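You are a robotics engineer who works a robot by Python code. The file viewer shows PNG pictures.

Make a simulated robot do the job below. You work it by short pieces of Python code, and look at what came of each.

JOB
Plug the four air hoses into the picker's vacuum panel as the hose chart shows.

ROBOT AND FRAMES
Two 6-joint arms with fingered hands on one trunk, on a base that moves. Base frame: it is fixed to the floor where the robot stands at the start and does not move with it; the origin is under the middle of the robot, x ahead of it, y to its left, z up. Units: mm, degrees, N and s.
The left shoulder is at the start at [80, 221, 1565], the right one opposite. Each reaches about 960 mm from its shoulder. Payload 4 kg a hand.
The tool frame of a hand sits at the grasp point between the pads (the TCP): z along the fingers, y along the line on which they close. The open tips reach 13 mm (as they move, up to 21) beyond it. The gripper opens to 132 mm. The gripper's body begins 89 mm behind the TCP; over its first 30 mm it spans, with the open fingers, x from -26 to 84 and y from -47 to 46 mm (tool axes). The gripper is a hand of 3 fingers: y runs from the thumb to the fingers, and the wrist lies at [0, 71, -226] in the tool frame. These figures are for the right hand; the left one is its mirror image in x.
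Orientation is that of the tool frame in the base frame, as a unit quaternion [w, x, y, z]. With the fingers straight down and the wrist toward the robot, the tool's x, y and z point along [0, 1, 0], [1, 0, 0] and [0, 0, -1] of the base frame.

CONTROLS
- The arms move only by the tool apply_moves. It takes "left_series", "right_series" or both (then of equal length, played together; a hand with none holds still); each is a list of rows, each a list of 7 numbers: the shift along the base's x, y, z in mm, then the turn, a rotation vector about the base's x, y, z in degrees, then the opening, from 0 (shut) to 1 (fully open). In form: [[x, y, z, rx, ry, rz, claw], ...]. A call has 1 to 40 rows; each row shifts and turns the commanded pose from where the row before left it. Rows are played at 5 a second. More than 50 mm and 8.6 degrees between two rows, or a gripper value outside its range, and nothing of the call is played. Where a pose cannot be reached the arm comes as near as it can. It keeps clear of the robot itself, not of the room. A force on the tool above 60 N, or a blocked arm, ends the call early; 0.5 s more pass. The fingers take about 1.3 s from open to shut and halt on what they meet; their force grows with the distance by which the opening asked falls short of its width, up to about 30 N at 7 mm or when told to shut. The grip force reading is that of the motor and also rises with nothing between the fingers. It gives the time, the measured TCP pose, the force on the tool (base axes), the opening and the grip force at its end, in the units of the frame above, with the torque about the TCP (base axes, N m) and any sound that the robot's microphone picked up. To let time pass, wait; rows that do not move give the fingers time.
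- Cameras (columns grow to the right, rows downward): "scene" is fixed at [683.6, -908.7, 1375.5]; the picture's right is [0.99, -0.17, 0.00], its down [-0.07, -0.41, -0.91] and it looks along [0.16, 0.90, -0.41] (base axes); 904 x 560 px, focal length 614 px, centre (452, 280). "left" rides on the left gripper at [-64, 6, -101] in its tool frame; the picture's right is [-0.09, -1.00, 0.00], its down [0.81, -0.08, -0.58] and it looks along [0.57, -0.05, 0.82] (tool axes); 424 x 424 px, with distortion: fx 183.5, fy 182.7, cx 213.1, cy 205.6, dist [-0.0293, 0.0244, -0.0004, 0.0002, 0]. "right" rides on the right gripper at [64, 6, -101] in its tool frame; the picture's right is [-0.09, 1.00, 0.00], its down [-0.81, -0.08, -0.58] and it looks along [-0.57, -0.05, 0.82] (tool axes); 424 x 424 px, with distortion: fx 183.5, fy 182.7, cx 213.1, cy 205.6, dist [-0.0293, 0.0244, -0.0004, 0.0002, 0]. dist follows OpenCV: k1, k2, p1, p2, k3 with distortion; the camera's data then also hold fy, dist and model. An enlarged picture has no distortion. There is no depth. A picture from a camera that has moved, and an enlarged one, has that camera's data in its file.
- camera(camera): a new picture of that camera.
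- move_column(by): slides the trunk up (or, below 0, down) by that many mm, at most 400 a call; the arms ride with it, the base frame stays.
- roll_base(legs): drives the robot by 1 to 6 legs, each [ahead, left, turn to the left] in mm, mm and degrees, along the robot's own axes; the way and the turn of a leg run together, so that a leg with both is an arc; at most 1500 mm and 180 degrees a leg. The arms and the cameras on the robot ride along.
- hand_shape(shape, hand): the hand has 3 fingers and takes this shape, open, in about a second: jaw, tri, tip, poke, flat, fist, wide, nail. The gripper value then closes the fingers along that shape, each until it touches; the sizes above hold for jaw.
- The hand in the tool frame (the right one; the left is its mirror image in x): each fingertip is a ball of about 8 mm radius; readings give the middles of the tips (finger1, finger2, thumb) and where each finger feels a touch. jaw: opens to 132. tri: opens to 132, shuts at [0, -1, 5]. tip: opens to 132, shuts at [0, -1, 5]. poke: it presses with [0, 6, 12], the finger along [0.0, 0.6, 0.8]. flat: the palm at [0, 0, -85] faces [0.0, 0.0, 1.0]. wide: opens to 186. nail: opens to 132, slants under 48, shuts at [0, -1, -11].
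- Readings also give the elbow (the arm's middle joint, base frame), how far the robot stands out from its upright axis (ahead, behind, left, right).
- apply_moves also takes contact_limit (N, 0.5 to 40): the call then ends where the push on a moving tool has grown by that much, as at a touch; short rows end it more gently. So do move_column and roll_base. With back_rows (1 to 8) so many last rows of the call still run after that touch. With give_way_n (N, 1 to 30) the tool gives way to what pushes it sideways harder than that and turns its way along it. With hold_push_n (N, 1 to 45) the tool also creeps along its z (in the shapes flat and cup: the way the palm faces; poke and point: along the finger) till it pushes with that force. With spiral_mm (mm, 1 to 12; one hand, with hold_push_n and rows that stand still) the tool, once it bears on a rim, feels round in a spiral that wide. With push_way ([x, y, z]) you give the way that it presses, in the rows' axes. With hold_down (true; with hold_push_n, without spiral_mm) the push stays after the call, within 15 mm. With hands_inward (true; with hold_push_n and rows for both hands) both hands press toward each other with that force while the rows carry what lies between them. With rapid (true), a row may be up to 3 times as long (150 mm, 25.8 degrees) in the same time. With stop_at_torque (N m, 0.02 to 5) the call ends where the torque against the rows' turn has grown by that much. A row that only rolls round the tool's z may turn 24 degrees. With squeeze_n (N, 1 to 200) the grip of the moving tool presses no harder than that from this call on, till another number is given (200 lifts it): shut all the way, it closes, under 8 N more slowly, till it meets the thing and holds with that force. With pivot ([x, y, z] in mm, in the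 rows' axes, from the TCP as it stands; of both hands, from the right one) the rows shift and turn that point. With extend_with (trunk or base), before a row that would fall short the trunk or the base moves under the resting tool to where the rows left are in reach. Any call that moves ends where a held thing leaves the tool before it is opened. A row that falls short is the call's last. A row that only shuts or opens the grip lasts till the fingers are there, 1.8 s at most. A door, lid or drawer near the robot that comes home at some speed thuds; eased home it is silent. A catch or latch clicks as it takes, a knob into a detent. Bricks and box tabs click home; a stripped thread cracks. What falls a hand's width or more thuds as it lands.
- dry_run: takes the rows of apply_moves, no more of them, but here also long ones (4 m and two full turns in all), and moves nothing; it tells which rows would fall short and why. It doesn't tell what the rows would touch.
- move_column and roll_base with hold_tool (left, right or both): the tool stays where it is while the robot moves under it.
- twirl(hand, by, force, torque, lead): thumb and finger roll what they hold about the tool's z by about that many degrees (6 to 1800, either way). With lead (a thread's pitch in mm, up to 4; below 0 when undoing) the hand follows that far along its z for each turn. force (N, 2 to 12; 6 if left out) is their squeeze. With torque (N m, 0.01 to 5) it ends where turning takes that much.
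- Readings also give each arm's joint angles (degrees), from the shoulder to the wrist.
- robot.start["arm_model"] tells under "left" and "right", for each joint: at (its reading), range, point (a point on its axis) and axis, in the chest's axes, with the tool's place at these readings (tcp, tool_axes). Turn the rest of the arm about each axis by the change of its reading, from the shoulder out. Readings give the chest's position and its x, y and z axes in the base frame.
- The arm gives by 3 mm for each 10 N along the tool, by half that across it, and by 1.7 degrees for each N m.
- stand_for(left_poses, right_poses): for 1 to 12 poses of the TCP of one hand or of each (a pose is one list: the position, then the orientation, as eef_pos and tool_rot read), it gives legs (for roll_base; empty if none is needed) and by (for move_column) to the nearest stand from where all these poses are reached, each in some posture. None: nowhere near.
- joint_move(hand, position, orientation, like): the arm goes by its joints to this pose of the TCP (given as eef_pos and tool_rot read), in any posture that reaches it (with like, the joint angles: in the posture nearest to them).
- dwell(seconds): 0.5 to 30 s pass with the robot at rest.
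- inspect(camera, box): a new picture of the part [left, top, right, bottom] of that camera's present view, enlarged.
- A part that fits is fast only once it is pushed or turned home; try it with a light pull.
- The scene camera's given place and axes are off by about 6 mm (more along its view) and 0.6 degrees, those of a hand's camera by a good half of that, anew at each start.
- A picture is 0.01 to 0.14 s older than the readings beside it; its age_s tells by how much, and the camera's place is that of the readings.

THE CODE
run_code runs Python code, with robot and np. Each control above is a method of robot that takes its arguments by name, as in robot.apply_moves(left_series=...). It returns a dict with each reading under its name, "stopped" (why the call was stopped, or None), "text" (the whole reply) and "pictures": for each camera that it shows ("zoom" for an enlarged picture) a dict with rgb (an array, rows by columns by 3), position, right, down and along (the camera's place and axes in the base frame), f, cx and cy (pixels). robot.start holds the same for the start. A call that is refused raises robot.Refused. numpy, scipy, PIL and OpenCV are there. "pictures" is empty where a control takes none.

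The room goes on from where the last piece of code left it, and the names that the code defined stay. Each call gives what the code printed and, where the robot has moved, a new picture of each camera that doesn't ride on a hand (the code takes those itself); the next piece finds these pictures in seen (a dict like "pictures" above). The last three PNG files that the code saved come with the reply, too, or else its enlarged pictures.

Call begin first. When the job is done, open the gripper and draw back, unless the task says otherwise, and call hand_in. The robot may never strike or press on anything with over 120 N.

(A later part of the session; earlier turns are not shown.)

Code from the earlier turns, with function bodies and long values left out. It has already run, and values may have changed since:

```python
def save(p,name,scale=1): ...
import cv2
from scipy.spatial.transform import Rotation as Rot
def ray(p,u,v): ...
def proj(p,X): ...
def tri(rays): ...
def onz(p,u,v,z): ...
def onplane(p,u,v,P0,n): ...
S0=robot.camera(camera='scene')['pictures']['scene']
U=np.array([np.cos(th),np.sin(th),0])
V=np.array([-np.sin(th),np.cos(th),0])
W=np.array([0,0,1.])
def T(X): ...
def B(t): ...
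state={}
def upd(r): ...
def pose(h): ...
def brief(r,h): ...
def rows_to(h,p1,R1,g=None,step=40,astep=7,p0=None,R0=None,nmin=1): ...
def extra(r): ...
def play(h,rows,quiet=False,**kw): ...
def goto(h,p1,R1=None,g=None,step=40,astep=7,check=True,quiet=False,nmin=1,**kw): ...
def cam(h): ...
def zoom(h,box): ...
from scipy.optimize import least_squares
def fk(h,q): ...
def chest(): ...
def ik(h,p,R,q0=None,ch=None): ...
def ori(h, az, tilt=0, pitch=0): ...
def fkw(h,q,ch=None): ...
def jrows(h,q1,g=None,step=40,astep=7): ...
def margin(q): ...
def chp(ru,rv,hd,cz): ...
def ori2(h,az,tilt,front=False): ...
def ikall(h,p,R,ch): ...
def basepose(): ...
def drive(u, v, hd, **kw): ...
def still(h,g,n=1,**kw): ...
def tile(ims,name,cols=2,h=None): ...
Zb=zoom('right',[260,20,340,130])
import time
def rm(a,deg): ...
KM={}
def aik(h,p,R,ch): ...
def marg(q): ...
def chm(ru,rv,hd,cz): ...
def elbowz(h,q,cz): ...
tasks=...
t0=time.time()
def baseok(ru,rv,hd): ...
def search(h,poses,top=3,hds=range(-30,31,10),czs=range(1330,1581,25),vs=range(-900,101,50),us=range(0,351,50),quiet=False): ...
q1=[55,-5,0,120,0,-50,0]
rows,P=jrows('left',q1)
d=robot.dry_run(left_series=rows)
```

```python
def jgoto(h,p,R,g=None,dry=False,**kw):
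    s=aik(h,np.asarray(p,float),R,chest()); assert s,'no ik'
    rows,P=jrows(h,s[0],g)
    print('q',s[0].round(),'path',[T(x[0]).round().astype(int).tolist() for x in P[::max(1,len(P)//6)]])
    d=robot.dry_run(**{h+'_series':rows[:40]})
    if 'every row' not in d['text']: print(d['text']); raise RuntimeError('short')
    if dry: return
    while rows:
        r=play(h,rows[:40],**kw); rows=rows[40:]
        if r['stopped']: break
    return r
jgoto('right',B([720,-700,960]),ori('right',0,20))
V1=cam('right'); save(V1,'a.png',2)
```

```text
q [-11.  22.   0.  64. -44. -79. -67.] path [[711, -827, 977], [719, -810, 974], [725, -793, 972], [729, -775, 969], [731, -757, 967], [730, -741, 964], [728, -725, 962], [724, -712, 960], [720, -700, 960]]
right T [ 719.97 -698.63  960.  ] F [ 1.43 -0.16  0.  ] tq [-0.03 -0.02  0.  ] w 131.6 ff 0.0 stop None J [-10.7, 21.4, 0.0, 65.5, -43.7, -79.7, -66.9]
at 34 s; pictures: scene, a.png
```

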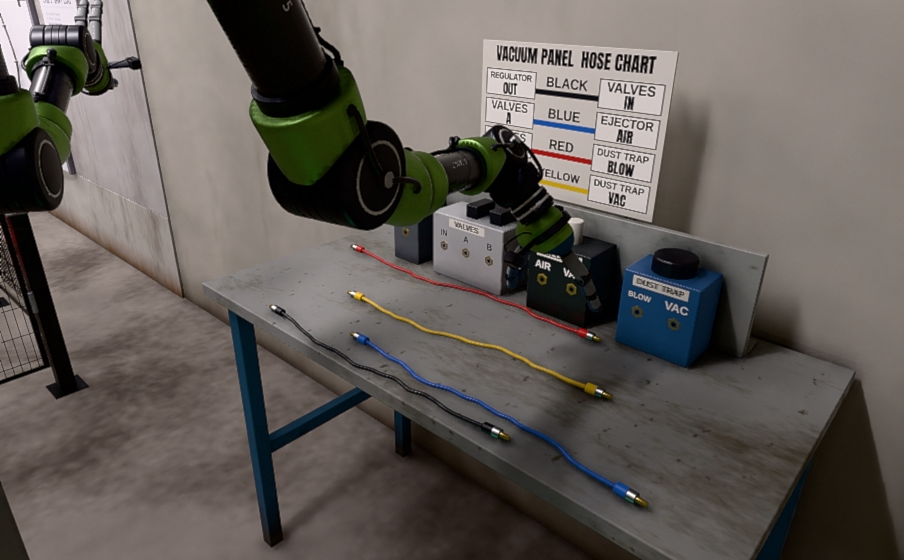

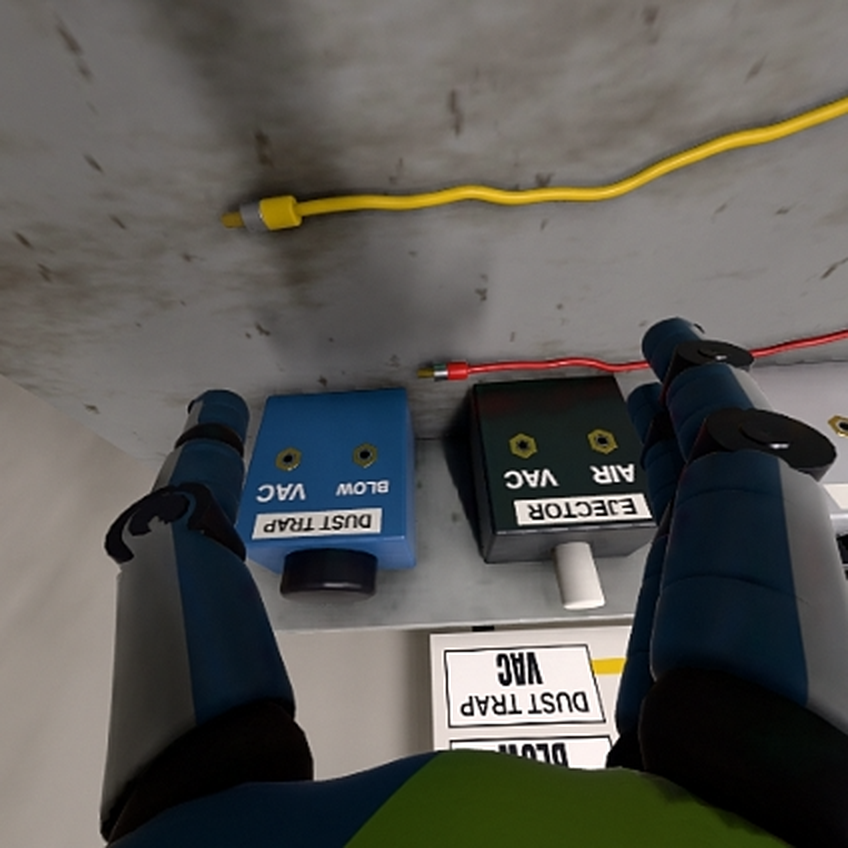

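```python
from scipy import ndimage as ndi
ports={'OUT':[898,-183,884],'IN':[898,-304,884],'A':[898,-366,884],'B':[898,-428,884],'AIR':[898,-562,882],'EVAC':[898,-627,882],'BLOW':[898,-762,882],'DVAC':[898,-829,882]}
ports={k:np.array(v,float) for k,v in ports.items()}
def projN(p,X):
    X=np.asarray(X,float)-p['position']; z=X@p['along']
    return np.stack([p['f']*(X@p['right'])/z+p['cx'],p.get('fy',p['f'])*(X@p['down'])/z+p['cy']],-1)
def warp(p,C,ex,ey,half=(25,25),res=8):
    xs=np.arange(-half[0]*res,half[0]*res+1)/res; ys=np.arange(-half[1]*res,half[1]*res+1)/res
    X=C+xs[None,:,None]*ex+ys[:,None,None]*ey
    uv=projN(p,X).astype(np.float32)
    return cv2.remap(np.asarray(p['rgb']).astype(np.uint8),uv[...,0],uv[...,1],cv2.INTER_CUBIC)
def zoom_at(h,full,X,size=70):
    c=proj(full,X); H,Wd=full['rgb'].shape[:2]
    if not(10<c[0]<Wd-10 and 10<c[1]<H-10): return None
    x=np.clip(c[0],size/2,Wd-size/2);y=np.clip(c[1],size/2,H-size/2)
    return zoom(h,[x-size/2,y-size/2,x+size/2,y+size/2])
def findport(z,C,half=22):
    res=8; im=warp(z,C,-V,-W,(half,half),res); f=im.astype(np.float32)
    g=f.min(2); yel=np.clip((f[...,0]+f[...,1])/2-f[...,2],0,40)
    yy,xx=np.mgrid[-90:91,-90:91]; rr=np.hypot(xx,yy)/res
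    k=lambda a,b:((rr>=a)&(rr<b)).astype(np.float32)/((rr>=a)&(rr<b)).sum()
    sc=cv2.filter2D(g,-1,k(4.4,5.4))-cv2.filter2D(f.max(2),-1,k(0,3.8))+cv2.filter2D(yel,-1,k(7.5,10))
    y,x=np.unravel_index(sc.argmax(),sc.shape)
    # refine on the bright ring by rays
    cx,cy=float(x),float(y)
    for it in range(3):
        an=np.linspace(0,2*np.pi,48,endpoint=False); rs=np.arange(2.5,6.2,0.05)*res
        prof=ndi.map_coordinates(ndi.gaussian_filter(g,1.0),[cy+np.sin(an)[:,None]*rs,cx+np.cos(an)[:,None]*rs],order=1)
        ri=rs[np.gradient(prof,axis=1).argmax(1)]
        px,py=cx+np.cos(an)*ri,cy+np.sin(an)*ri
        s=least_squares(lambda a:np.hypot(px-a[0],py-a[1])-a[2],[cx,cy,35],loss='soft_l1',f_scale=1)
        cx,cy,rad=s.x
    X=C-V*(cx/res-half)-W*(cy/res-half)
    cv2.circle(im,(int(round(cx)),int(round(cy))),int(rad),(255,0,0),1)
    return X,rad/res,float(sc.max()),float(np.median(np.abs(s.fun))/res),im
obs=[]
def survey(names,h='right',size=70):
    full=cam(h); ims=[]
    for k in names:
        z=zoom_at(h,full,B(ports[k]),size)
        if z is None: continue
        X,rad,sc,er,im=findport(z,B(ports[k]))
        ok=sc>35 and er<0.15 and 3.6<rad<5.2
        print('  ',k,T(X),'r %.2f sc %.0f er %.2f'%(rad,sc,er),ok)
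        if ok: obs.append(dict(k=k,h=h,cam={a:z[a] for a in z if a!='rgb'},uv=projN(z,X),base=tuple(basepose()),pose=pose(h)))
        ims.append(im)
    return ims,full
ims,_=survey(['AIR','EVAC','BLOW','DVAC','B']); tile(ims,'a.png',cols=3)
```

```text
AIR [ 898.   -569.26  884.88] r 4.28 sc 111 er 0.03 True
   EVAC [ 898.   -633.89  883.96] r 4.34 sc 118 er 0.04 True
   BLOW [ 898.   -767.52  881.87] r 4.47 sc 99 er 0.05 True
   DVAC [ 898.  -835.6  880.8] r 4.52 sc 97 er 0.07 True
   B [ 898.   -440.13  904.14] r 2.80 sc 48 er 0.27 False
at 34 s; pictures: a.png
```

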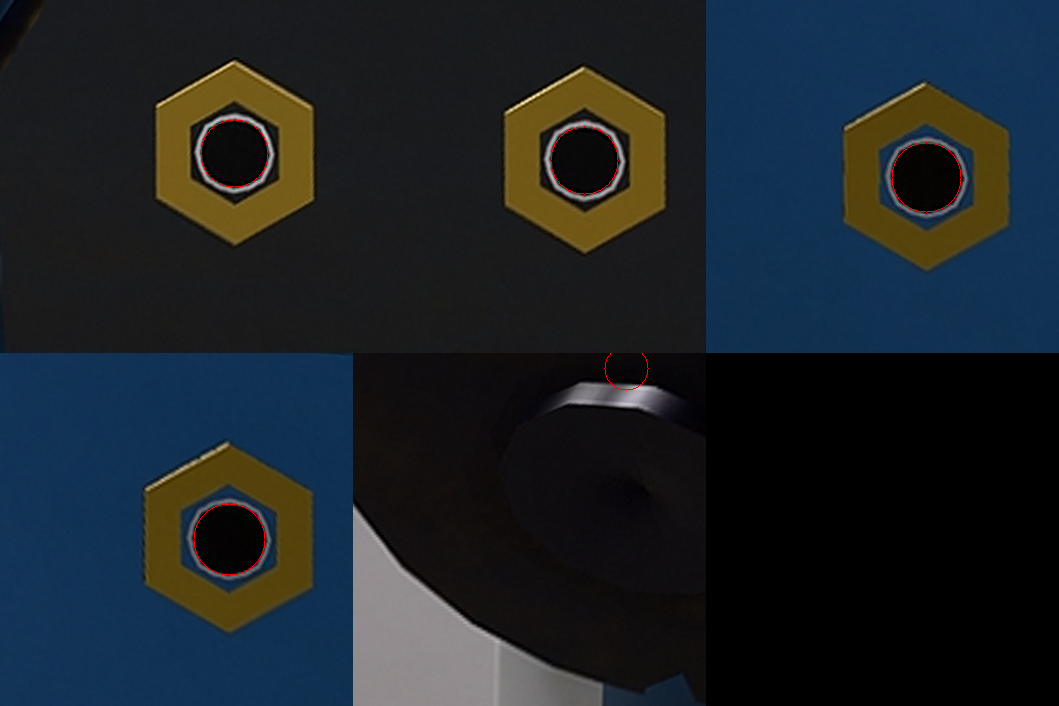

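```python
views=[((780,-790,900),0,15),((740,-770,930),-35,15),((740,-640,930),-40,20),((770,-600,900),0,10),((730,-620,960),30,30),((720,-760,900),25,28),((740,-700,1020),0,0),((700,-470,950),10,25),((680,-400,960),35,25)]
for t,az,tl in views:
    try: jgoto('right',B(t),ori('right',az,tl),quiet=True)
    except Exception as e: print('skip',t,e); continue
    ims,full=survey(list(ports))
save(full,'a.png',2)
```

```text
skip (780, -790, 900) no ik
skip (740, -770, 930) no ik
skip (740, -640, 930) no ik
skip (770, -600, 900) no ik
q [-13.  15.   0.  72. -38. -54. -82.] path [[720, -699, 960], [724, -683, 957], [727, -667, 956], [729, -652, 956], [730, -636, 957], [730, -620, 960]]
   OUT [ 898.  -172.   892.9] r 4.54 sc 15 er 0.42 False
   IN [ 898.   -321.94  888.34] r 4.10 sc 144 er 0.07 True
   A [ 898.   -380.23  887.41] r 4.14 sc 161 er 0.06 True
   B [ 898.   -439.46  886.45] r 4.22 sc 159 er 0.06 True
   AIR [ 898.   -566.85  884.18] r 4.31 sc 110 er 0.04 True
   EVAC [ 898.   -632.15  883.13] r 4.39 sc 122 er 0.04 True
   BLOW [ 898.   -767.58  880.82] r 4.51 sc 102 er 0.06 True
q [  2.  15.   0.  62. -38. -41. -86.] path [[731, -621, 960], [732, -656, 945], [731, -691, 930], [727, -726, 915], [720, -760, 900]]
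   OUT [ 898.   -200.46  865.81] r 3.66 sc 2 er 0.50 False
   IN [ 898.   -299.55  866.33] r 4.31 sc -23 er 0.45 False
   A [ 898.   -355.87  863.01] r 2.66 sc -9 er 0.24 False
   B [ 898.   -444.64  880.56] r 5.13 sc 55 er 0.34 False
   AIR [ 898.   -571.57  879.69] r 4.29 sc 96 er 0.08 True
   EVAC [ 898.   -636.09  879.25] r 4.37 sc 118 er 0.04 True
   BLOW [ 898.   -769.61  878.34] r 4.49 sc 108 er 0.04 True
   DVAC [ 898.   -849.14  893.58] r 3.27 sc 3 er 0.39 False
q [ -9.  41.   0.  46. -39. -93. -81.] path [[722, -762, 897], [732, -758, 908], [739, -752, 923], [744, -743, 942], [745, -731, 964], [744, -717, 990], [740, -700, 1020]]
   B [ 898.   -422.6   886.75] r 3.82 sc 14 er 0.51 False
   AIR [ 898.   -570.79  889.44] r 4.21 sc 90 er 0.06 True
   EVAC [ 898.   -634.58  887.56] r 4.27 sc 106 er 0.07 True
   BLOW [ 898.   -767.12  883.45] r 4.42 sc 77 er 0.08 True
   DVAC [ 898.   -834.83  881.41] r 4.47 sc 83 er 0.07 True
q [-34.  30.   0.  49. -47. -80. -48.] path [[736, -700, 1022], [737, -667, 1010], [737, -635, 998], [734, -602, 987], [729, -569, 977], [722, -536, 967], [712, -503, 958], [700, -471, 950]]
   OUT [ 898.   -202.82  889.2 ] r 2.89 sc 31 er 0.25 False
   IN [ 898.   -309.85  884.57] r 4.18 sc 176 er 0.03 True
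   A [ 898.  -370.1  883.9] r 4.23 sc 156 er 0.03 True
   B [ 898.   -431.21  883.25] r 4.28 sc 164 er 0.03 True
   AIR [ 898.   -562.25  881.73] r 4.41 sc 79 er 0.04 True
   EVAC [ 898.   -615.88  872.18] r 4.77 sc 7 er 0.45 False
   BLOW [ 898.   -767.78  879.33] r 4.56 sc 101 er 0.09 True
q [-38.  26.   0.  56. -45. -67. -66.] path [[700, -470, 951], [696, -452, 952], [691, -434, 954], [686, -417, 956], [680, -401, 960]]
   OUT [ 898.   -193.81  888.82] r 4.08 sc 114 er 0.05 True
   IN [ 898.   -307.93  887.26] r 4.19 sc 167 er 0.05 True
   A [ 898.   -368.53  886.46] r 4.24 sc 166 er 0.05 True
   B [ 898.   -430.12  885.56] r 4.29 sc 162 er 0.05 True
   AIR [ 898.   -561.73  883.86] r 4.41 sc 95 er 0.04 True
at 42 s; pictures: scene, a.png
```

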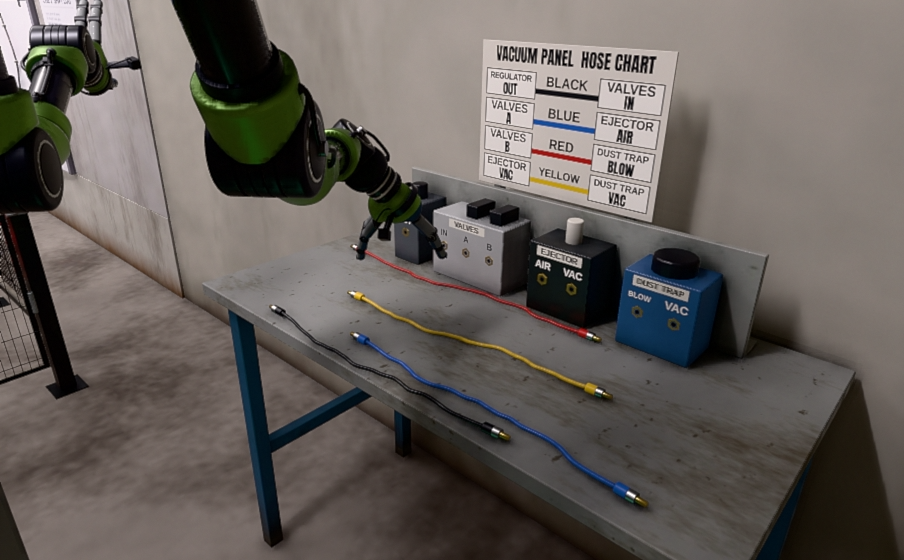

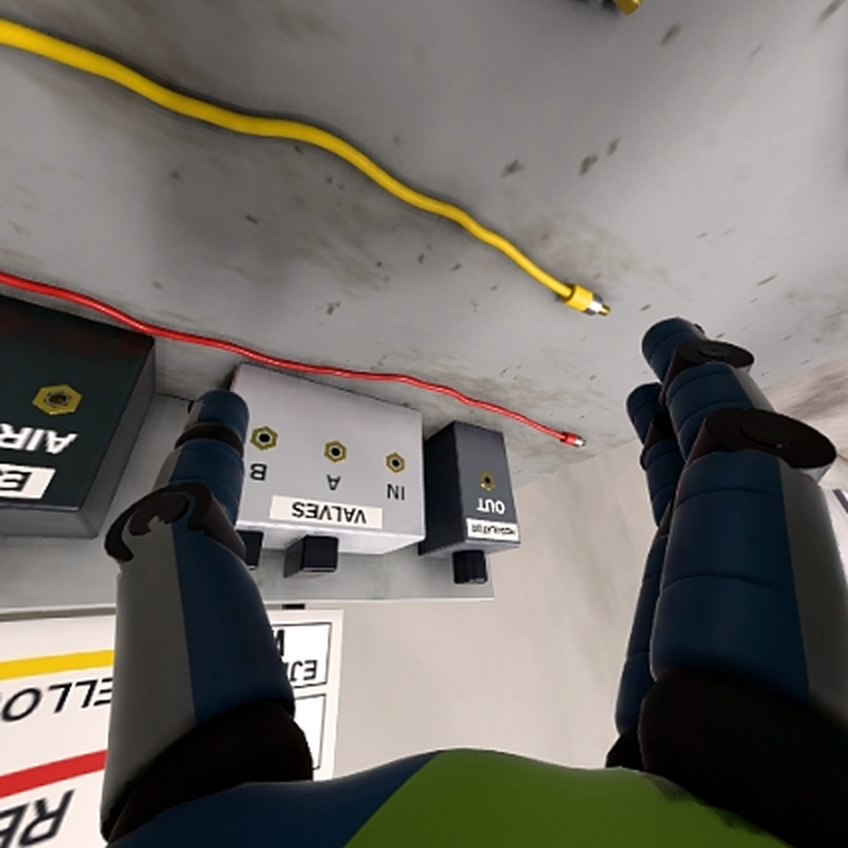

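```python
CAL={'right':np.zeros(6),'left':np.zeros(6)}
def fix(p,h='right',c=None):
    c=CAL[h] if c is None else c
    M=np.c_[p['right'],p['down'],p['along']]
    u_,_,vt=np.linalg.svd(M);M=u_@vt
    M2=M@Rot.from_rotvec(c[3:],degrees=True).as_matrix()
    q=dict(p); q['position']=p['position']+M@c[:3]; q['right'],q['down'],q['along']=M2.T
    return q
def ba(obs,verbose=True):
    names=[k for k in ports if sum(o['k']==k for o in obs)>=2]
    def f(x):
        res=[]
        for o in obs:
            if o['k'] not in names: continue
            c=fix(o['cam'],c=x[:6]); X=B(x[6+3*names.index(o['k']):][:3]); o_,d=ray(c,*o['uv'])
            e=np.cross(X-o_,d); res+=list(e/0.4)
        return np.r_[res,x[:3]/2.5,x[3:6]/0.35]
    s=least_squares(f,np.r_[CAL['right'],np.concatenate([ports[k] for k in names])])
    cov=np.linalg.inv(s.jac.T@s.jac); sd=np.sqrt(np.diag(cov))
    print('cal',s.x[:6],'sd',sd[:6],'rms mm',np.sqrt(np.mean(s.fun[:-6]**2))*0.4*np.sqrt(1.5))
    for i,k in enumerate(names): print(k,s.x[6+3*i:9+3*i],sd[6+3*i:9+3*i])
    return s,names
for k in ('BLOW','DVAC'):
    X,rad,sc,er,im=findport(Zb,B(ports[k]+[0,-5,0])); print(k,T(X),rad,sc,er)
    obs.append(dict(k=k,h='right',cam={a:Zb[a] for a in Zb if a!='rgb'},uv=projN(Zb,X),base=None,pose=None))
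s,names=ba(obs)
print(np.linalg.norm(s.fun[:-6].reshape(-1,3),axis=1)*0.4)
```

```text
BLOW [ 898.   -774.47  881.27] 4.4714901883577305 100.44935607910156 0.06930838995625788
DVAC [ 898.   -842.3   879.51] 4.526860314829579 95.41470336914062 0.07449521460640485
cal [-5.64 -3.72 -0.22 -0.08  0.71 -0.02] sd [0.61 1.18 0.47 0.16 0.13 0.05] rms mm 0.6459753616525294
IN [ 910.07 -302.83  877.94] [1.22 0.75 0.78]
A [ 909.02 -366.64  877.53] [1.04 0.59 0.73]
B [ 907.84 -430.74  877.15] [0.89 0.5  0.7 ]
AIR [ 906.14 -565.32  875.95] [0.5  0.48 0.63]
EVAC [ 906.28 -632.66  874.93] [0.75 0.5  0.68]
BLOW [ 902.43 -770.88  874.37] [0.62 0.36 0.7 ]
DVAC [ 898.57 -838.11  876.29] [1.42 0.76 1.13]
[0.83 0.67 1.01 0.26 1.   0.96 0.94 0.7  0.65 0.84 1.31 1.   0.76 0.57 0.33 0.49 0.63 1.65 1.58 1.47 1.4  0.97 0.67 0.64 0.55 0.65 0.08 0.69]
at 42 s; pictures: none, as the robot has not moved
```

```python
CAL['right']=s.x[:6].copy()
for i,k in enumerate(names): ports[k]=s.x[6+3*i:9+3*i].copy()
o=[o for o in obs if o['k']=='OUT'][0]; ports['OUT']=T(onplane(fix(o['cam']),*o['uv'],B([912,0,0]),U)); print(ports['OUT'])
print('fence post',T(onz(S0,66,386,0)),'fence',T(onz(S0,0,385,60)))
fc=fix(full)
print('redL tip',T(onz(fc,586/2,442/2,808)),'rear',T(onz(fc,561/2,437/2,808)))
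print('yelL tip',T(onz(fc,608/2,311/2,808)),'rear',T(onz(fc,570/2,296/2,808)))
a=(890,-43,808)
res=search('right',[(a,90,10),(np.array(a)+[0,0,90],90,10),((800,-430,880),0,10),((885,-430,876),0,10)],top=8,us=range(100,351,25),vs=range(-500,0,25),hds=range(-10,31,10),czs=range(1330,1500,25))
```

```text
[ 912.   -181.38  879.58]
fence post [ 507.99 1329.56    0.  ] fence [ 325.37 1419.1    60.  ]
redL tip [883.37 -10.93 808.  ] rear [887.72 -58.62 808.  ]
yelL tip [ 700.45 -215.43  808.  ] rear [ 704.68 -256.3   808.  ]
  right 19 (175, -150, 20, 1405) [[-7, 29, 56, -14, -46, -144], [-7, 28, 73, -11, -61, -148], [24, 9, 97, -39, -93, -97], [23, 22, 78, -39, -88, -93]]
  right 19 (175, -150, 20, 1430) [[-7, 30, 50, -15, -41, -142], [-7, 28, 69, -12, -57, -147], [24, 8, 94, -39, -89, -94], [23, 22, 74, -40, -85, -90]]
  right 19 (225, -150, 10, 1430) [[-20, 29, 51, -17, -42, -138], [-20, 27, 70, -14, -58, -144], [11, 6, 97, -40, -92, -93], [11, 19, 79, -40, -88, -89]]
  right 19 (225, -125, 10, 1405) [[-17, 26, 62, -14, -48, -144], [-17, 25, 77, -11, -63, -148], [14, 7, 100, -39, -93, -98], [14, 19, 82, -39, -89, -94]]
  right 19 (225, -125, 10, 1430) [[-17, 27, 56, -15, -43, -142], [-17, 25, 74, -12, -59, -147], [14, 6, 97, -39, -90, -95], [14, 19, 78, -39, -86, -91]]
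  right 19 (200, -125, 10, 1405) [[-16, 30, 54, -13, -45, -144], [-16, 29, 71, -11, -61, -148], [14, 10, 96, -39, -92, -97], [13, 24, 76, -39, -88, -92]]
  right 19 (150, -175, 30, 1430) [[4, 29, 52, -15, -42, -142], [4, 27, 71, -11, -58, -147], [34, 8, 95, -39, -89, -95], [34, 21, 75, -40, -85, -91]]
  right 19 (200, -175, 20, 1430) [[-10, 28, 54, -18, -44, -138], [-10, 26, 72, -14, -59, -143], [21, 4, 99, -40, -92, -93], [21, 18, 81, -40, -89, -89]]
at 42 s; pictures: none, as the robot has not moved
```

```python
def jq(h,q,g=None,dry=False,**kw):
    rows,P=jrows(h,q,g)
    print('path',[T(x[0]).round().astype(int).tolist() for x in P[::max(1,len(P)//5)]+P[-1:]])
    d=robot.dry_run(**{h+'_series':rows[:40]})
    if 'every row' not in d['text']: print(d['text']); raise RuntimeError('short')
    if dry: return
    while rows:
        r=play(h,rows[:40],**kw); rows=rows[40:]
        if r['stopped']: break
    return r
def column(cz,**kw):
    r=upd(robot.move_column(by=float(cz-state['chest position'][2]),**kw)); print('chest',state['chest position'],r['stopped'],extra(r)); return r
ch=chm(175,-150,20,1405)
q=aik('right',B([740,-150,1000]),ori('right',70,15),ch)[0]; print(q)
jq('right',q)
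drive(175,-150,20)
column(1405)
brief(state,'right');brief(state,'left')
F=cam('right');save(F,'a.png',2)
```

```text
[  -4.49    4.53    0.    123.73  -17.98  -89.59 -136.28]
path [[680, -401, 960], [690, -458, 991], [687, -515, 1026], [672, -571, 1063], [645, -624, 1101], [608, -673, 1141], [586, -695, 1160]]
right T [ 592.88 -696.69 1157.6 ] F [-0.67 -0.48  0.3 ] tq [-0.01 -0.    0.04] w 131.6 ff 0.1 stop None J [-4.3, 4.9, 0.0, 123.2, -18.0, -89.1, -136.1]
base [ 170.7 -145.4   20.6] None []
chest [224.4, -0.2, 1405.8] None []
right T [ 739.48 -137.1   999.7 ] F [-0.02  0.28 -0.6 ] tq [-0.01  0.01 -0.02] w 131.6 ff 0.1 stop None J [-4.2, 5.0, 0.0, 123.3, -18.0, -89.4, -136.2]
left T [ 303.19  635.75 1133.9 ] F [ 0.28  0.02 -0.4 ] tq [-0.01 -0.01  0.  ] w 132.0 ff 0.1 stop None J [55.3, -5.3, 0.0, 121.0, 0.2, -50.4, -0.1]
at 51 s; pictures: scene, a.png
```

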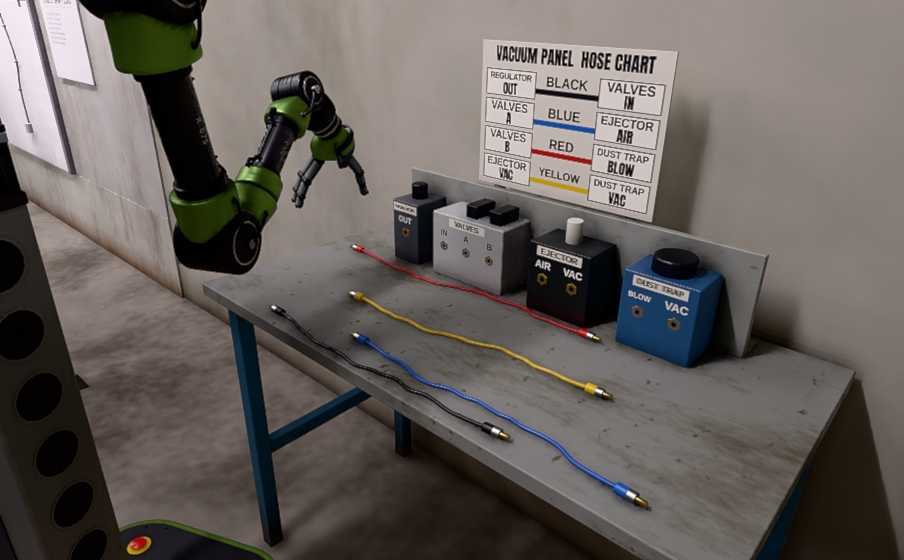

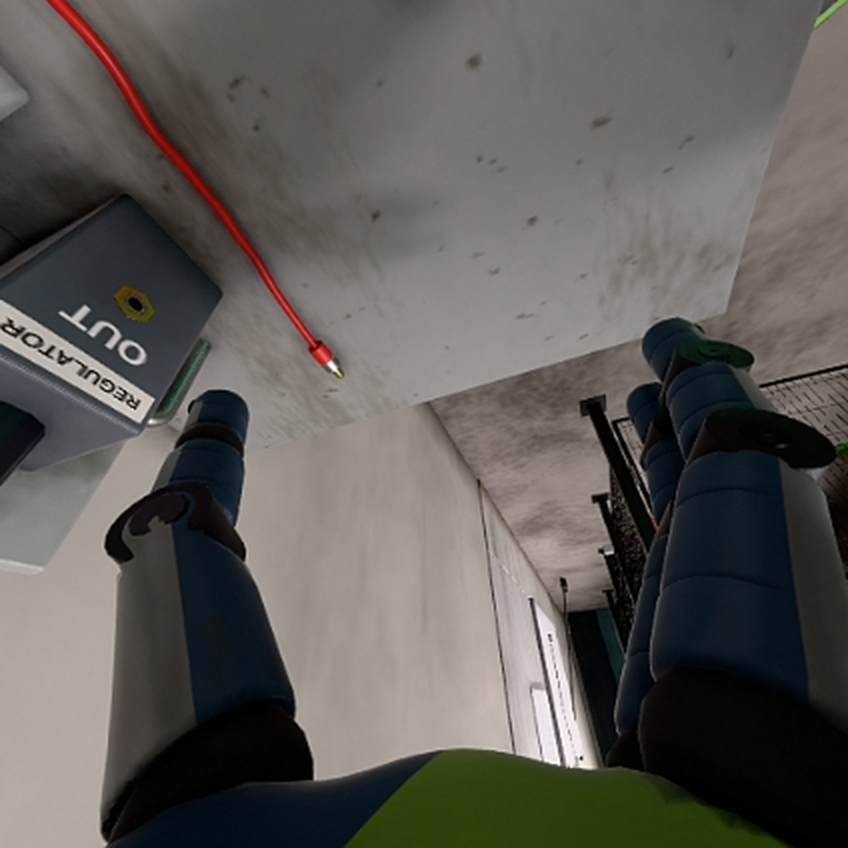

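```python
def flip(p): return np.asarray(p['rgb'])[::-1,::-1]
Z=zoom('right',[60,130,190,260]); save(Z,'a.png',2)
fc=fix(F)
for k,px in {'regFL':(222,294),'regFR':(124,194),'green':(205,340),'green2':(168,410)}.items(): print(k,T(onz(fc,px[0]/2,px[1]/2,802)))
ims,_=survey(['OUT'])
goto('right',B([830,-60,930]),ori('right',90,10),g=0.35)
F2=cam('right');save(F2,'b.png',2)
```

```text
regFL [ 926.37 -133.64  802.  ]
regFR [ 924.79 -216.19  802.  ]
green [ 978.86 -104.58  802.  ]
green2 [1099.11  -49.75  802.  ]
   OUT [ 912.   -175.08  886.61] r 4.32 sc 97 er 0.05 True
right T [830.14 -59.4  927.1 ] F [-0.09  0.21  0.3 ] tq [-0.03  0.03 -0.01] w 54.9 ff 6.7 stop None J [-6.4, 18.7, 0.0, 92.4, -10.7, -71.5, -149.6]
at 53 s; pictures: scene, a.png, b.png
```

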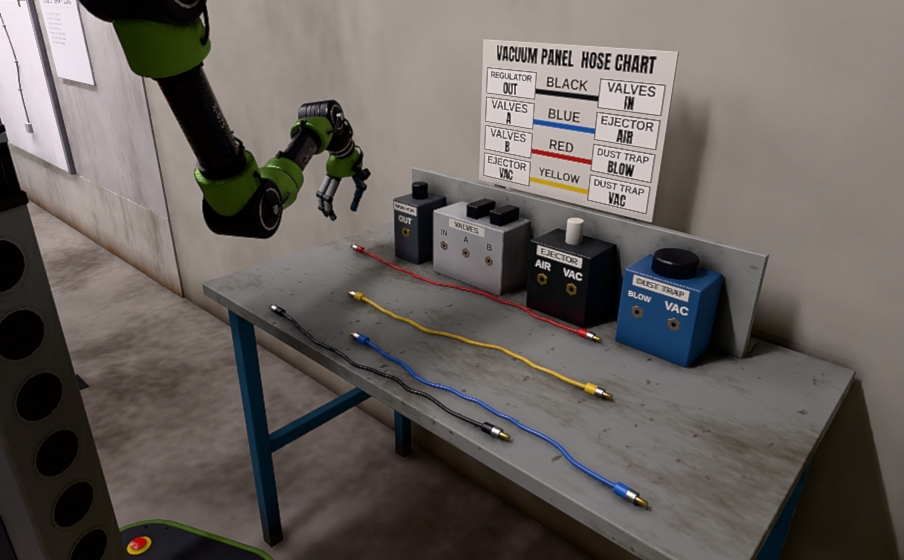

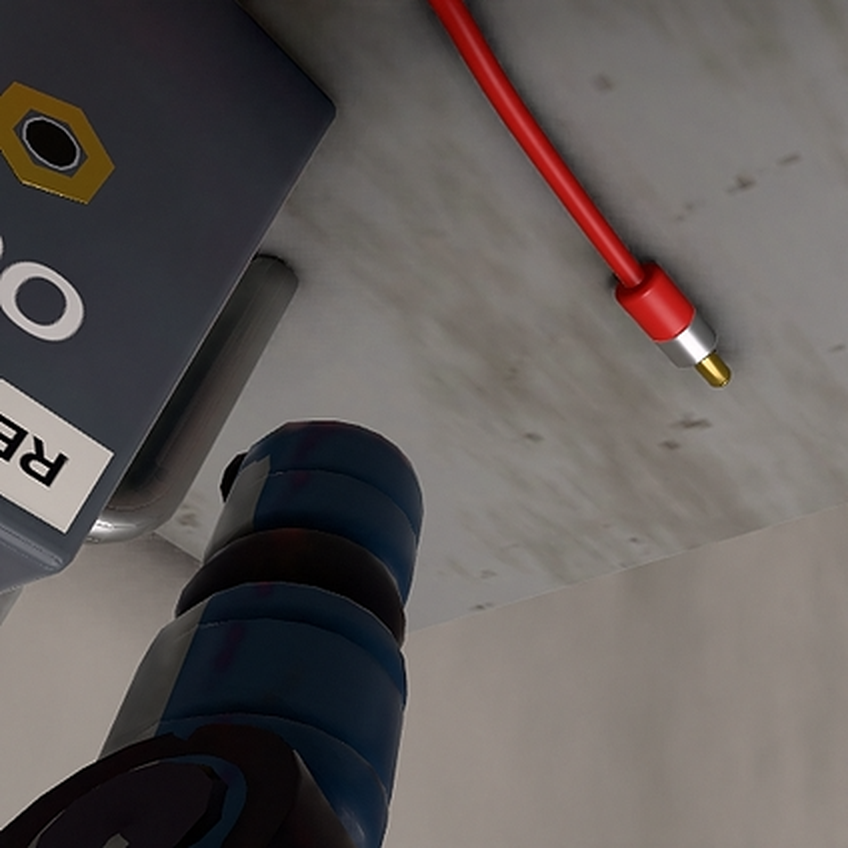

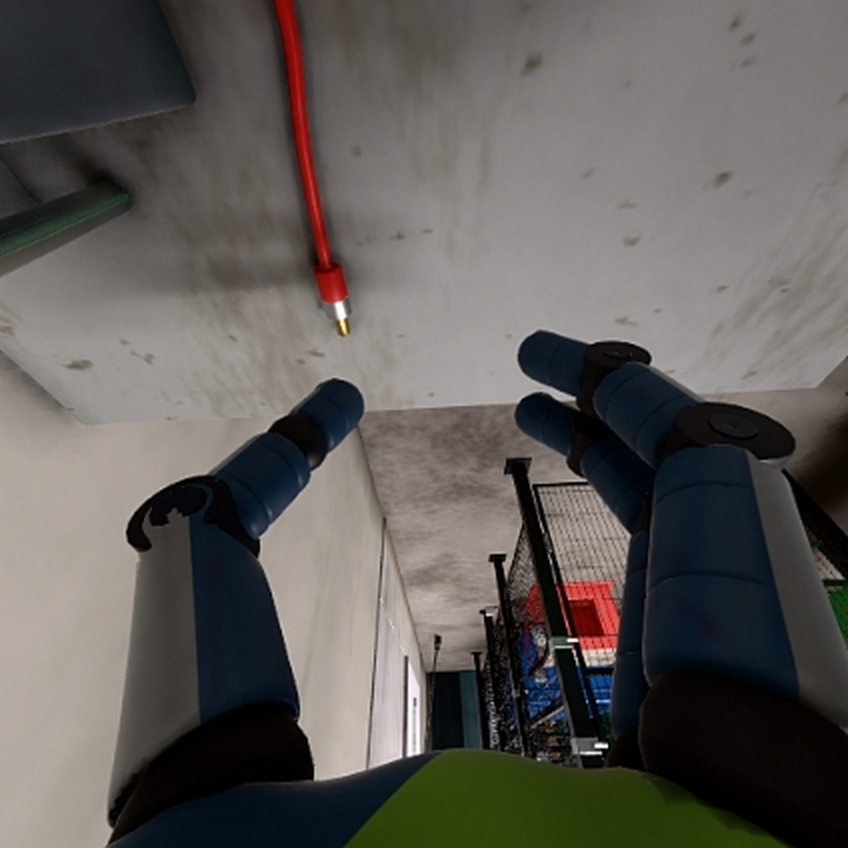

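```python
DIM=dict(R=8.0,L=30.0,S=12.0,r=4.0,P=14.0)
def axv(az,el): 
    a,e=np.radians(az),np.radians(el); return np.cos(e)*(np.cos(a)*U+np.sin(a)*V)+np.sin(e)*W
def contour(p,C,d,dim=DIM,parts='bfspt'):
    # C: centre of the body's front face; returns points and tangents (3D), and part tags
    o=p['position']; w=o-C; w=w-d*(w@d); D=np.linalg.norm(w); e1=w/D; e2=np.cross(d,e1)
    P=[];Tn=[];tag=[]
    def side(r,ss,t):
        ph=np.arccos(r/D)
        for sg in(1,-1):
            for s in ss: P.append(C+d*s+r*(np.cos(ph)*e1+sg*np.sin(ph)*e2));Tn.append(d);tag.append(t)
    def arc(r,s,t,lim=65,n=13):
        for a in np.radians(np.linspace(-lim,lim,n)):
            P.append(C+d*s+r*(np.cos(a)*e1+np.sin(a)*e2));Tn.append(-np.sin(a)*e1+np.cos(a)*e2);tag.append(t)
    if 'b' in parts: side(dim['R'],np.linspace(-dim['L']+3,-1.5,14),'b')
    if 'f' in parts: arc(dim['R']-0.2,-0.1,'f')
    if 's' in parts: arc(dim['R'],-dim['S'],'s')
    if 'p' in parts: side(dim['r'],np.linspace(6.5,dim['P']-2.5,6),'p')
    if 't' in parts: arc(dim['r'],dim['P']-1.2,'t',50,7)
    if 'r' in parts: arc(dim['R']-0.45,-dim['L']+0.45,'r')
    return np.array(P),np.array(Tn),tag
def edges(p,P,Tn,N,sig=1.0):
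    im=np.asarray(p['rgb']).astype(np.float32); im=np.sqrt(im+8)*16; im=cv2.GaussianBlur(im,(0,0),sig)
    uv=projN(p,P); t=projN(p,P+Tn*0.1)-uv; t/=np.linalg.norm(t,axis=1)[:,None]; n=np.c_[-t[:,1],t[:,0]]
    ks=np.arange(-N,N+.01,0.25); prof=0
    for a in(-2,-1,0,1,2):
        q=uv[:,None,:]+n[:,None,:]*ks[None,:,None]+t[:,None,:]*a
        prof=prof+cv2.remap(im,q[...,0].astype(np.float32),q[...,1].astype(np.float32),cv2.INTER_LINEAR)/5
    g=np.linalg.norm(np.gradient(prof,axis=1),axis=2)*4
    g2=g*np.exp(-0.5*(ks/(N*0.9))**2)
    i=g2.argmax(1); w=np.clip(g[np.arange(len(i)),i]/8,0,1)*((i>0)&(i<len(ks)-1))
    return uv+n*ks[i][:,None],n,w
def fitplug(pics,x0,free=(0,1,3),parts='bfspt',Ns=(2.5,2,1.2,0.8,0.5,0.5),dim=DIM,prior=None):
    # x = u,v,z of the front face centre, az, el ; Ns: search ranges in mm
    x=np.array(x0,float); free=list(free)
    for N in Ns:
        E=[]
        for p in pics:
            P,Tn,tag=contour(p,B(x[:3]),axv(x[3],x[4]),dim,parts); sc=p['f']/((B(x[:3])-p['position'])@p['along'])
            E.append((*edges(p,P,Tn,max(2,N*sc),max(0.8,N*sc/8)),sc))
        def f(y):
            z=x.copy();z[free]=y;r=[]
            for p,(e,n,w,sc) in zip(pics,E):
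                P,_,_=contour(p,B(z[:3]),axv(z[3],z[4]),dim,parts); r+=list(((projN(p,P)-e)*n).sum(1)*w/sc)
            if prior is not None: r+=list((z-np.array(x0))*np.array(prior))
            return np.array(r)
        s=least_squares(f,x[free],loss='cauchy',f_scale=max(0.12,N/5)); x[free]=s.x
    return x,float(np.median(np.abs(s.fun)))
def overlay(p,x,parts='bfsptr',k=2,dim=DIM,marks=()):
    im=cv2.resize(np.asarray(p['rgb']).astype(np.uint8),None,fx=k,fy=k,interpolation=cv2.INTER_CUBIC)
    if x is not None:
        P,_,_=contour(p,B(x[:3]),axv(x[3],x[4]),dim,parts)
        for q in projN(p,P): cv2.circle(im,(int(round((q[0]+.5)*k-.5)),int(round((q[1]+.5)*k-.5))),2,(0,255,0),-1)
    for X in marks:
        q=projN(p,X); cv2.drawMarker(im,(int(round((q[0]+.5)*k-.5)),int(round((q[1]+.5)*k-.5))),(255,0,255),cv2.MARKER_CROSS,14,1)
    return im
def guess(p,tip,rear,z):
    a=T(onz(p,*tip,z));b=T(onz(p,*rear,z));d=a-b;d/=np.linalg.norm(d)
    return np.r_[(a+b)/2+d*8,np.degrees(np.arctan2(d[1],d[0])),0]
ZT=800
x=guess(fix(F2),(345/2,334/2),(327/2,266/2),ZT+8); print(x)
Z2_=fix(zoom_at('right',fix(F2),B(x[:3])-5*V,70))
Z1_=fix(Z)
print(T(tri([ray(Z1_,722/2,378/2),ray(fix(F2),345/2,331/2)])[0]))
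x,e=fitplug([Z2_],x);print(x,e)
x1,e=fitplug([Z1_],guess(Z1_,(724/2,380/2),(634/2,280/2),ZT+8));print(x1,e)
tile([overlay(Z2_,x),overlay(Z1_,x1)],'a.png')
```

```text
[887.41 -29.92 808.    89.66   0.  ]
[886.12 -17.4  810.11]
[887.87 -30.41 808.    89.67   0.  ] 0.08236607391395906
[887.64 -29.27 808.    89.58   0.  ] 0.164443310777963
at 53 s; pictures: a.png
```

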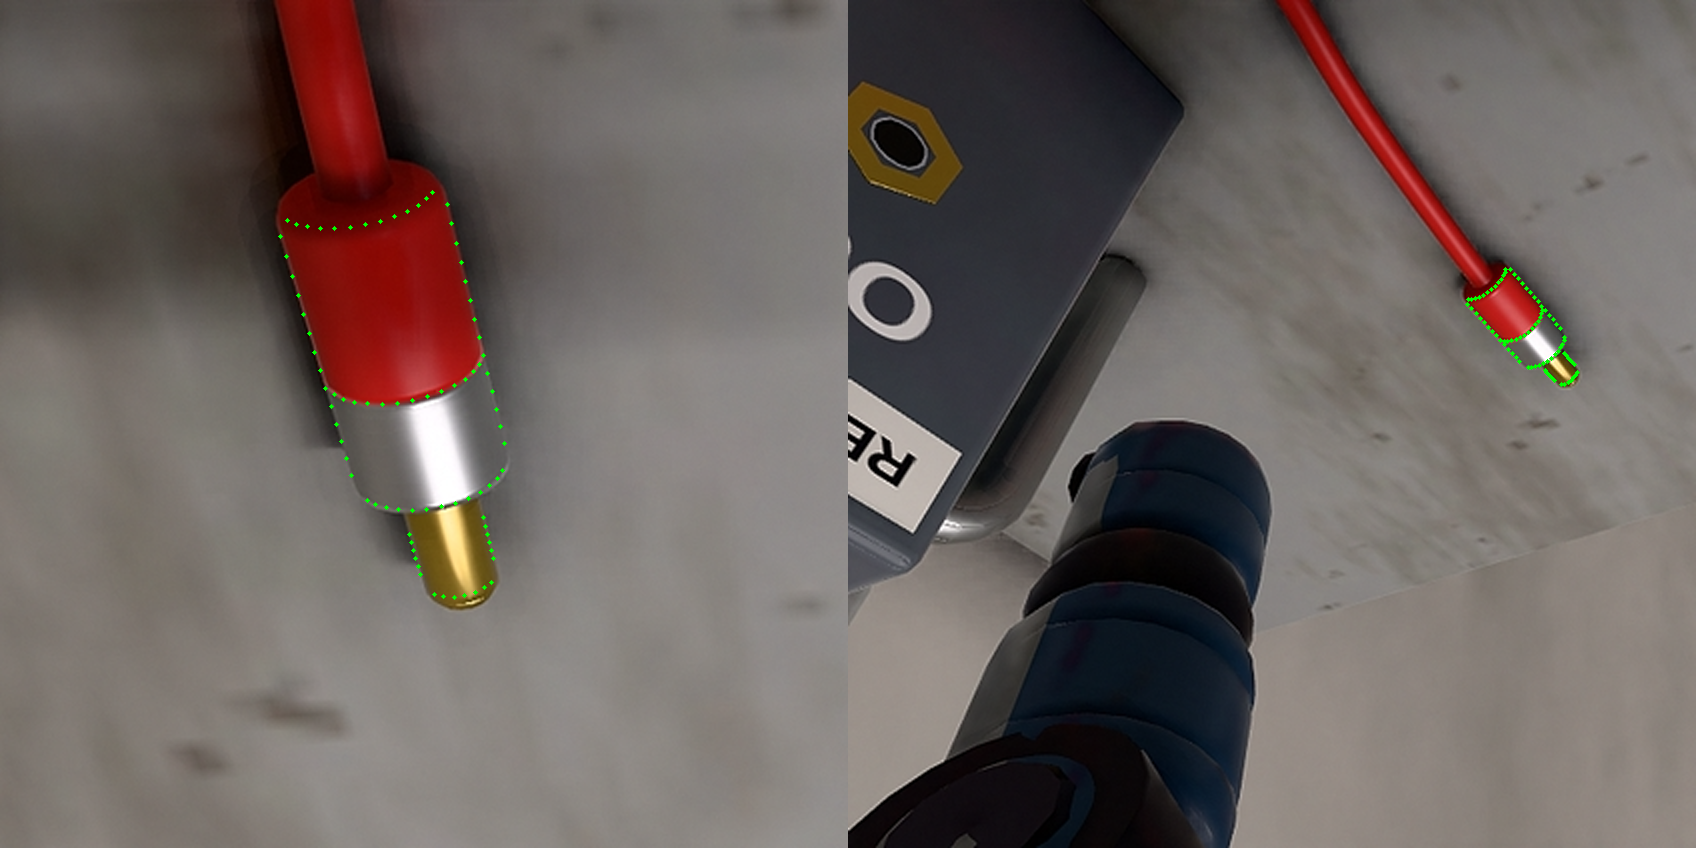

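```python
def grasp_pose(x,sback=21.0,tilt=10,dz=7.5):
    R=ori('right',x[3],tilt); d=axv(x[3],0)
    p=B(x[:3])-d*(sback+4*np.sin(np.radians(tilt)))+W*dz
    return p,R
def settle(h,p,R,n=2,tol=0.4,g=None):
    for i in range(n):
        p0,R0=pose(h)
        if np.linalg.norm(p-p0)<tol and (R*R0.inv()).magnitude()<0.006: break
        rows=rows_to(h,p,R,g); play(h,rows+[[0,0,0,0,0,0,rows[0][6]]],quiet=True)
    brief(state,h)
def look(x,size=90,h='right',off=-7):
    full=cam(h); z=zoom_at(h,fix(full,h),B(x[:3])+off*axv(x[3],x[4]),size); return fix(z,h),full
p,R=grasp_pose(x)
goto('right',p+W*35,R,g=0.25,step=25)
still('right',0.25,3)
z,full=look(x); x2,e=fitplug([z],x); print(x2,e)
x3,e=fitplug([z],x2,free=(0,1,2,3)); print(x3,e)
x4,e=fitplug([z,Z2_],x2,free=(0,1,2,3)); print(x4,e)
print(state['right_fingertips'])
tile([overlay(z,x3),overlay(fix(full),None)],'a.png')
```

```text
right T [891.04 -52.93 854.2 ] F [-0.13 -0.15  0.1 ] tq [-0.01 -0.    0.02] w 32.7 ff 0.0 stop None J [-4.0, 26.6, 0.0, 68.1, -10.4, -55.1, -148.2]
right T [890.9  -52.95 854.  ] F [ 0.24 -0.33  0.  ] tq [-0.02  0.01  0.02] w 32.7 ff 0.1 stop None J [-4.0, 26.5, 0.0, 68.2, -10.5, -55.1, -148.1]
[888.88 -30.55 808.    89.71   0.  ] 0.08608920572511686
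[888.88 -30.84 808.29  89.71   0.  ] 0.05308060218930533
[888.77 -28.46 805.21  89.73   0.  ] 0.12797202446734413
[[11.9, 24.9, 4.6], [-11.9, 24.7, 5.3], [-0.3, -24.9, 4.0]]
at 55 s; pictures: scene, a.png
```

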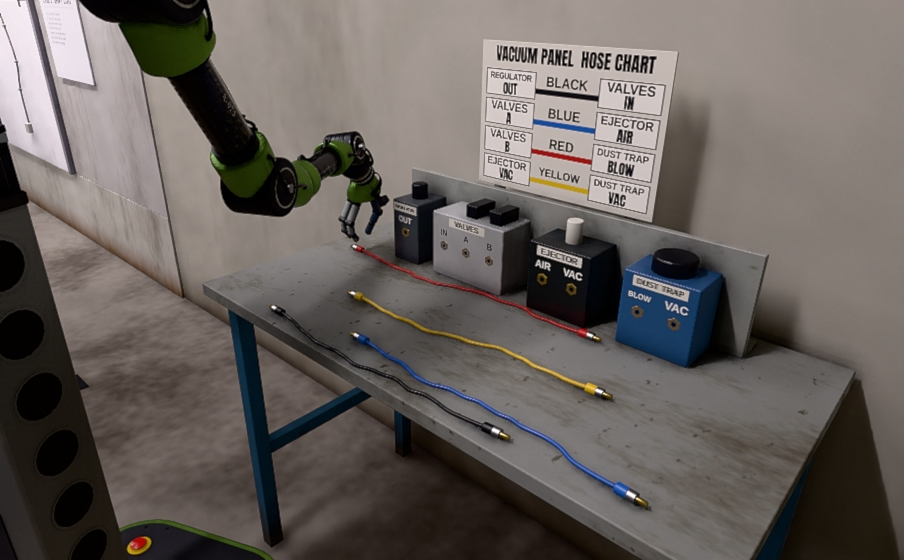

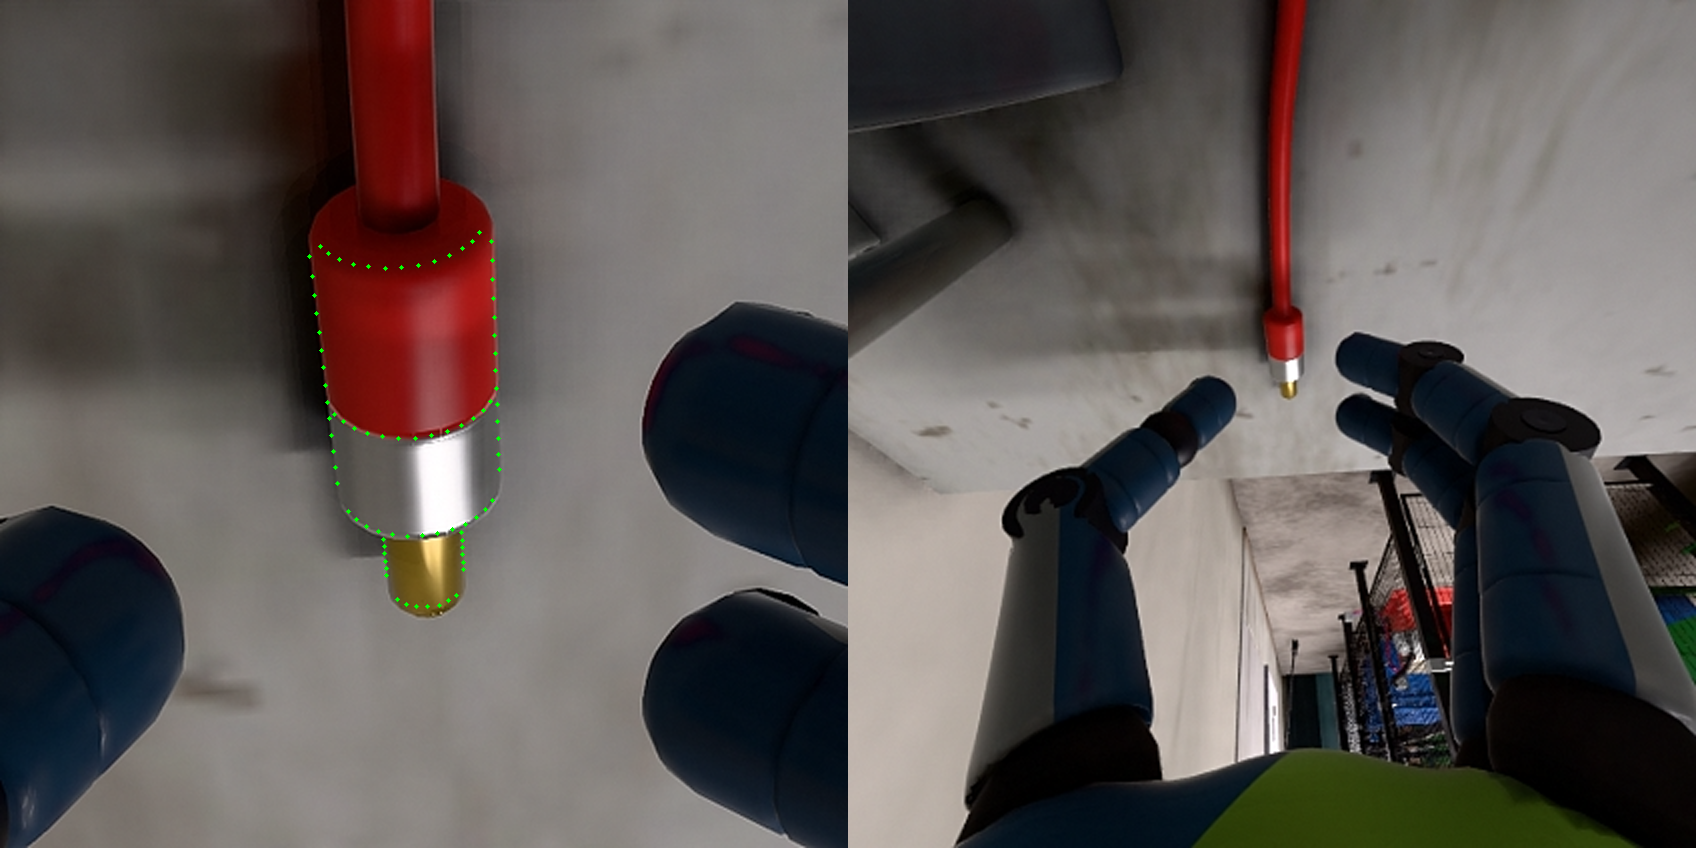

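```python
def tipsW(h='right'):
    p,R=pose(h); return [p+R.apply(t) for t in state[h+'_fingertips']]
def ovtips(im,pic,k=2,r=8,h='right'):
    for X in tipsW(h):
        w=X-pic['position'];w/=np.linalg.norm(w);a=np.cross(w,W+0.1*U);a/=np.linalg.norm(a);b=np.cross(w,a)
        for t in np.linspace(0,2*np.pi,36):
            q=projN(pic,X+r*(np.cos(t)*a+np.sin(t)*b)); cv2.circle(im,(int(q[0]*k),int(q[1]*k)),1,(255,255,0),-1)
    return im
zz=fix(zoom('right',[150,130,290,270]))
im1=ovtips(overlay(zz,x3),zz)
p,R=grasp_pose(x3)
settle('right',p+W*14,R)
r=play('right',[[0,0,-2,0,0,0,0.25]]*9,contact_limit=3)
print(r['text'])
z,full=look(x3,110)
tile([im1,ovtips(overlay(z,x3),z)],'a.png')
```

```text
right T [888.48 -53.65 830.  ] F [ 0.5  -0.81  0.1 ] tq [-0.01 -0.    0.  ] w 32.9 ff 0.1 stop None J [-4.2, 26.3, 0.0, 64.5, -11.6, -50.7, -146.8]
right T [888.79 -54.83 816.3 ] F [-0.97 -0.23 -0.2 ] tq [-0.03  0.01  0.  ] w 33.0 ff 0.0 stop stopped in row 9 (right hand): the force on the tool changed by as much as was asked; the commanded pose now lies on the row's line, as far along as the tool got J [-4.1, 26.4, 0.0, 62.1, -12.0, -48.6, -146.4]
  ! stopped in row 9 (right hand): the force on the tool changed by as much as was asked; the commanded pose now lies on the row's line, as far along as the tool got
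t: 58.8
left_eef_pos: [-177.2, 682.8, 1132.9]
left_tool_rot: [-0.179, -0.137, 0.592, 0.773]
left_contact_force: [-0.5, 0.2, -0.3]
left_torque: [-0.01, 0.0, 0.0]
left_grip_width: 132.0
left_finger_force: 0.0
left_shape: jaw
left_fingertips: [[-11.9, 73.9, 4.4], [12.4, 73.2, 5.0], [0.7, -75.1, 3.9]]
left_joint angles: [55.3, -5.4, 0.0, 121.0, 0.1, -50.2, 0.0]
left_elbow: [70.6, 175.8, 1030.9]
right_eef_pos: [716.1, 529.3, 816.3]
right_tool_rot: [-0.038, 0.902, -0.423, -0.079]
right_contact_force: [-0.6, -0.8, -0.2]
right_torque: [-0.03, -0.01, 0.0]
right_grip_width: 33.0
right_finger_force: 0.0
right_shape: jaw
right_fingertips: [[12.2, 23.8, 4.8], [-11.9, 24.7, 5.3], [-0.3, -24.9, 4.0]]
right_touch: [[16.0, 24.4, 14.3], -, -]
right_joint angles: [-4.1, 26.4, 0.0, 62.1, -12.0, -48.6, -146.4]
right_elbow: [538.7, 144.4, 1085.8]
right joints allow a turn about the tool's z of: [80.0, -10.0]
trunk travel left (down, up): [-659.0, 181.0]
robot x, y, heading: [224.2, -1.7, 60.6]
stands out: [767.0, 290.0, 717.0, 297.0]
chest position: [225.7, -0.3, 1405.1]
chest axes: [[0.4859, 0.874, -0.0025], [-0.874, 0.4859, -0.0005], [0.0007, 0.0024, 1.0]]
stopped in row 9 (right hand): the force on the tool changed by as much as was asked; the commanded pose now lies on the row's line, as far along as the tool got
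at 59 s; pictures: scene, a.png
```

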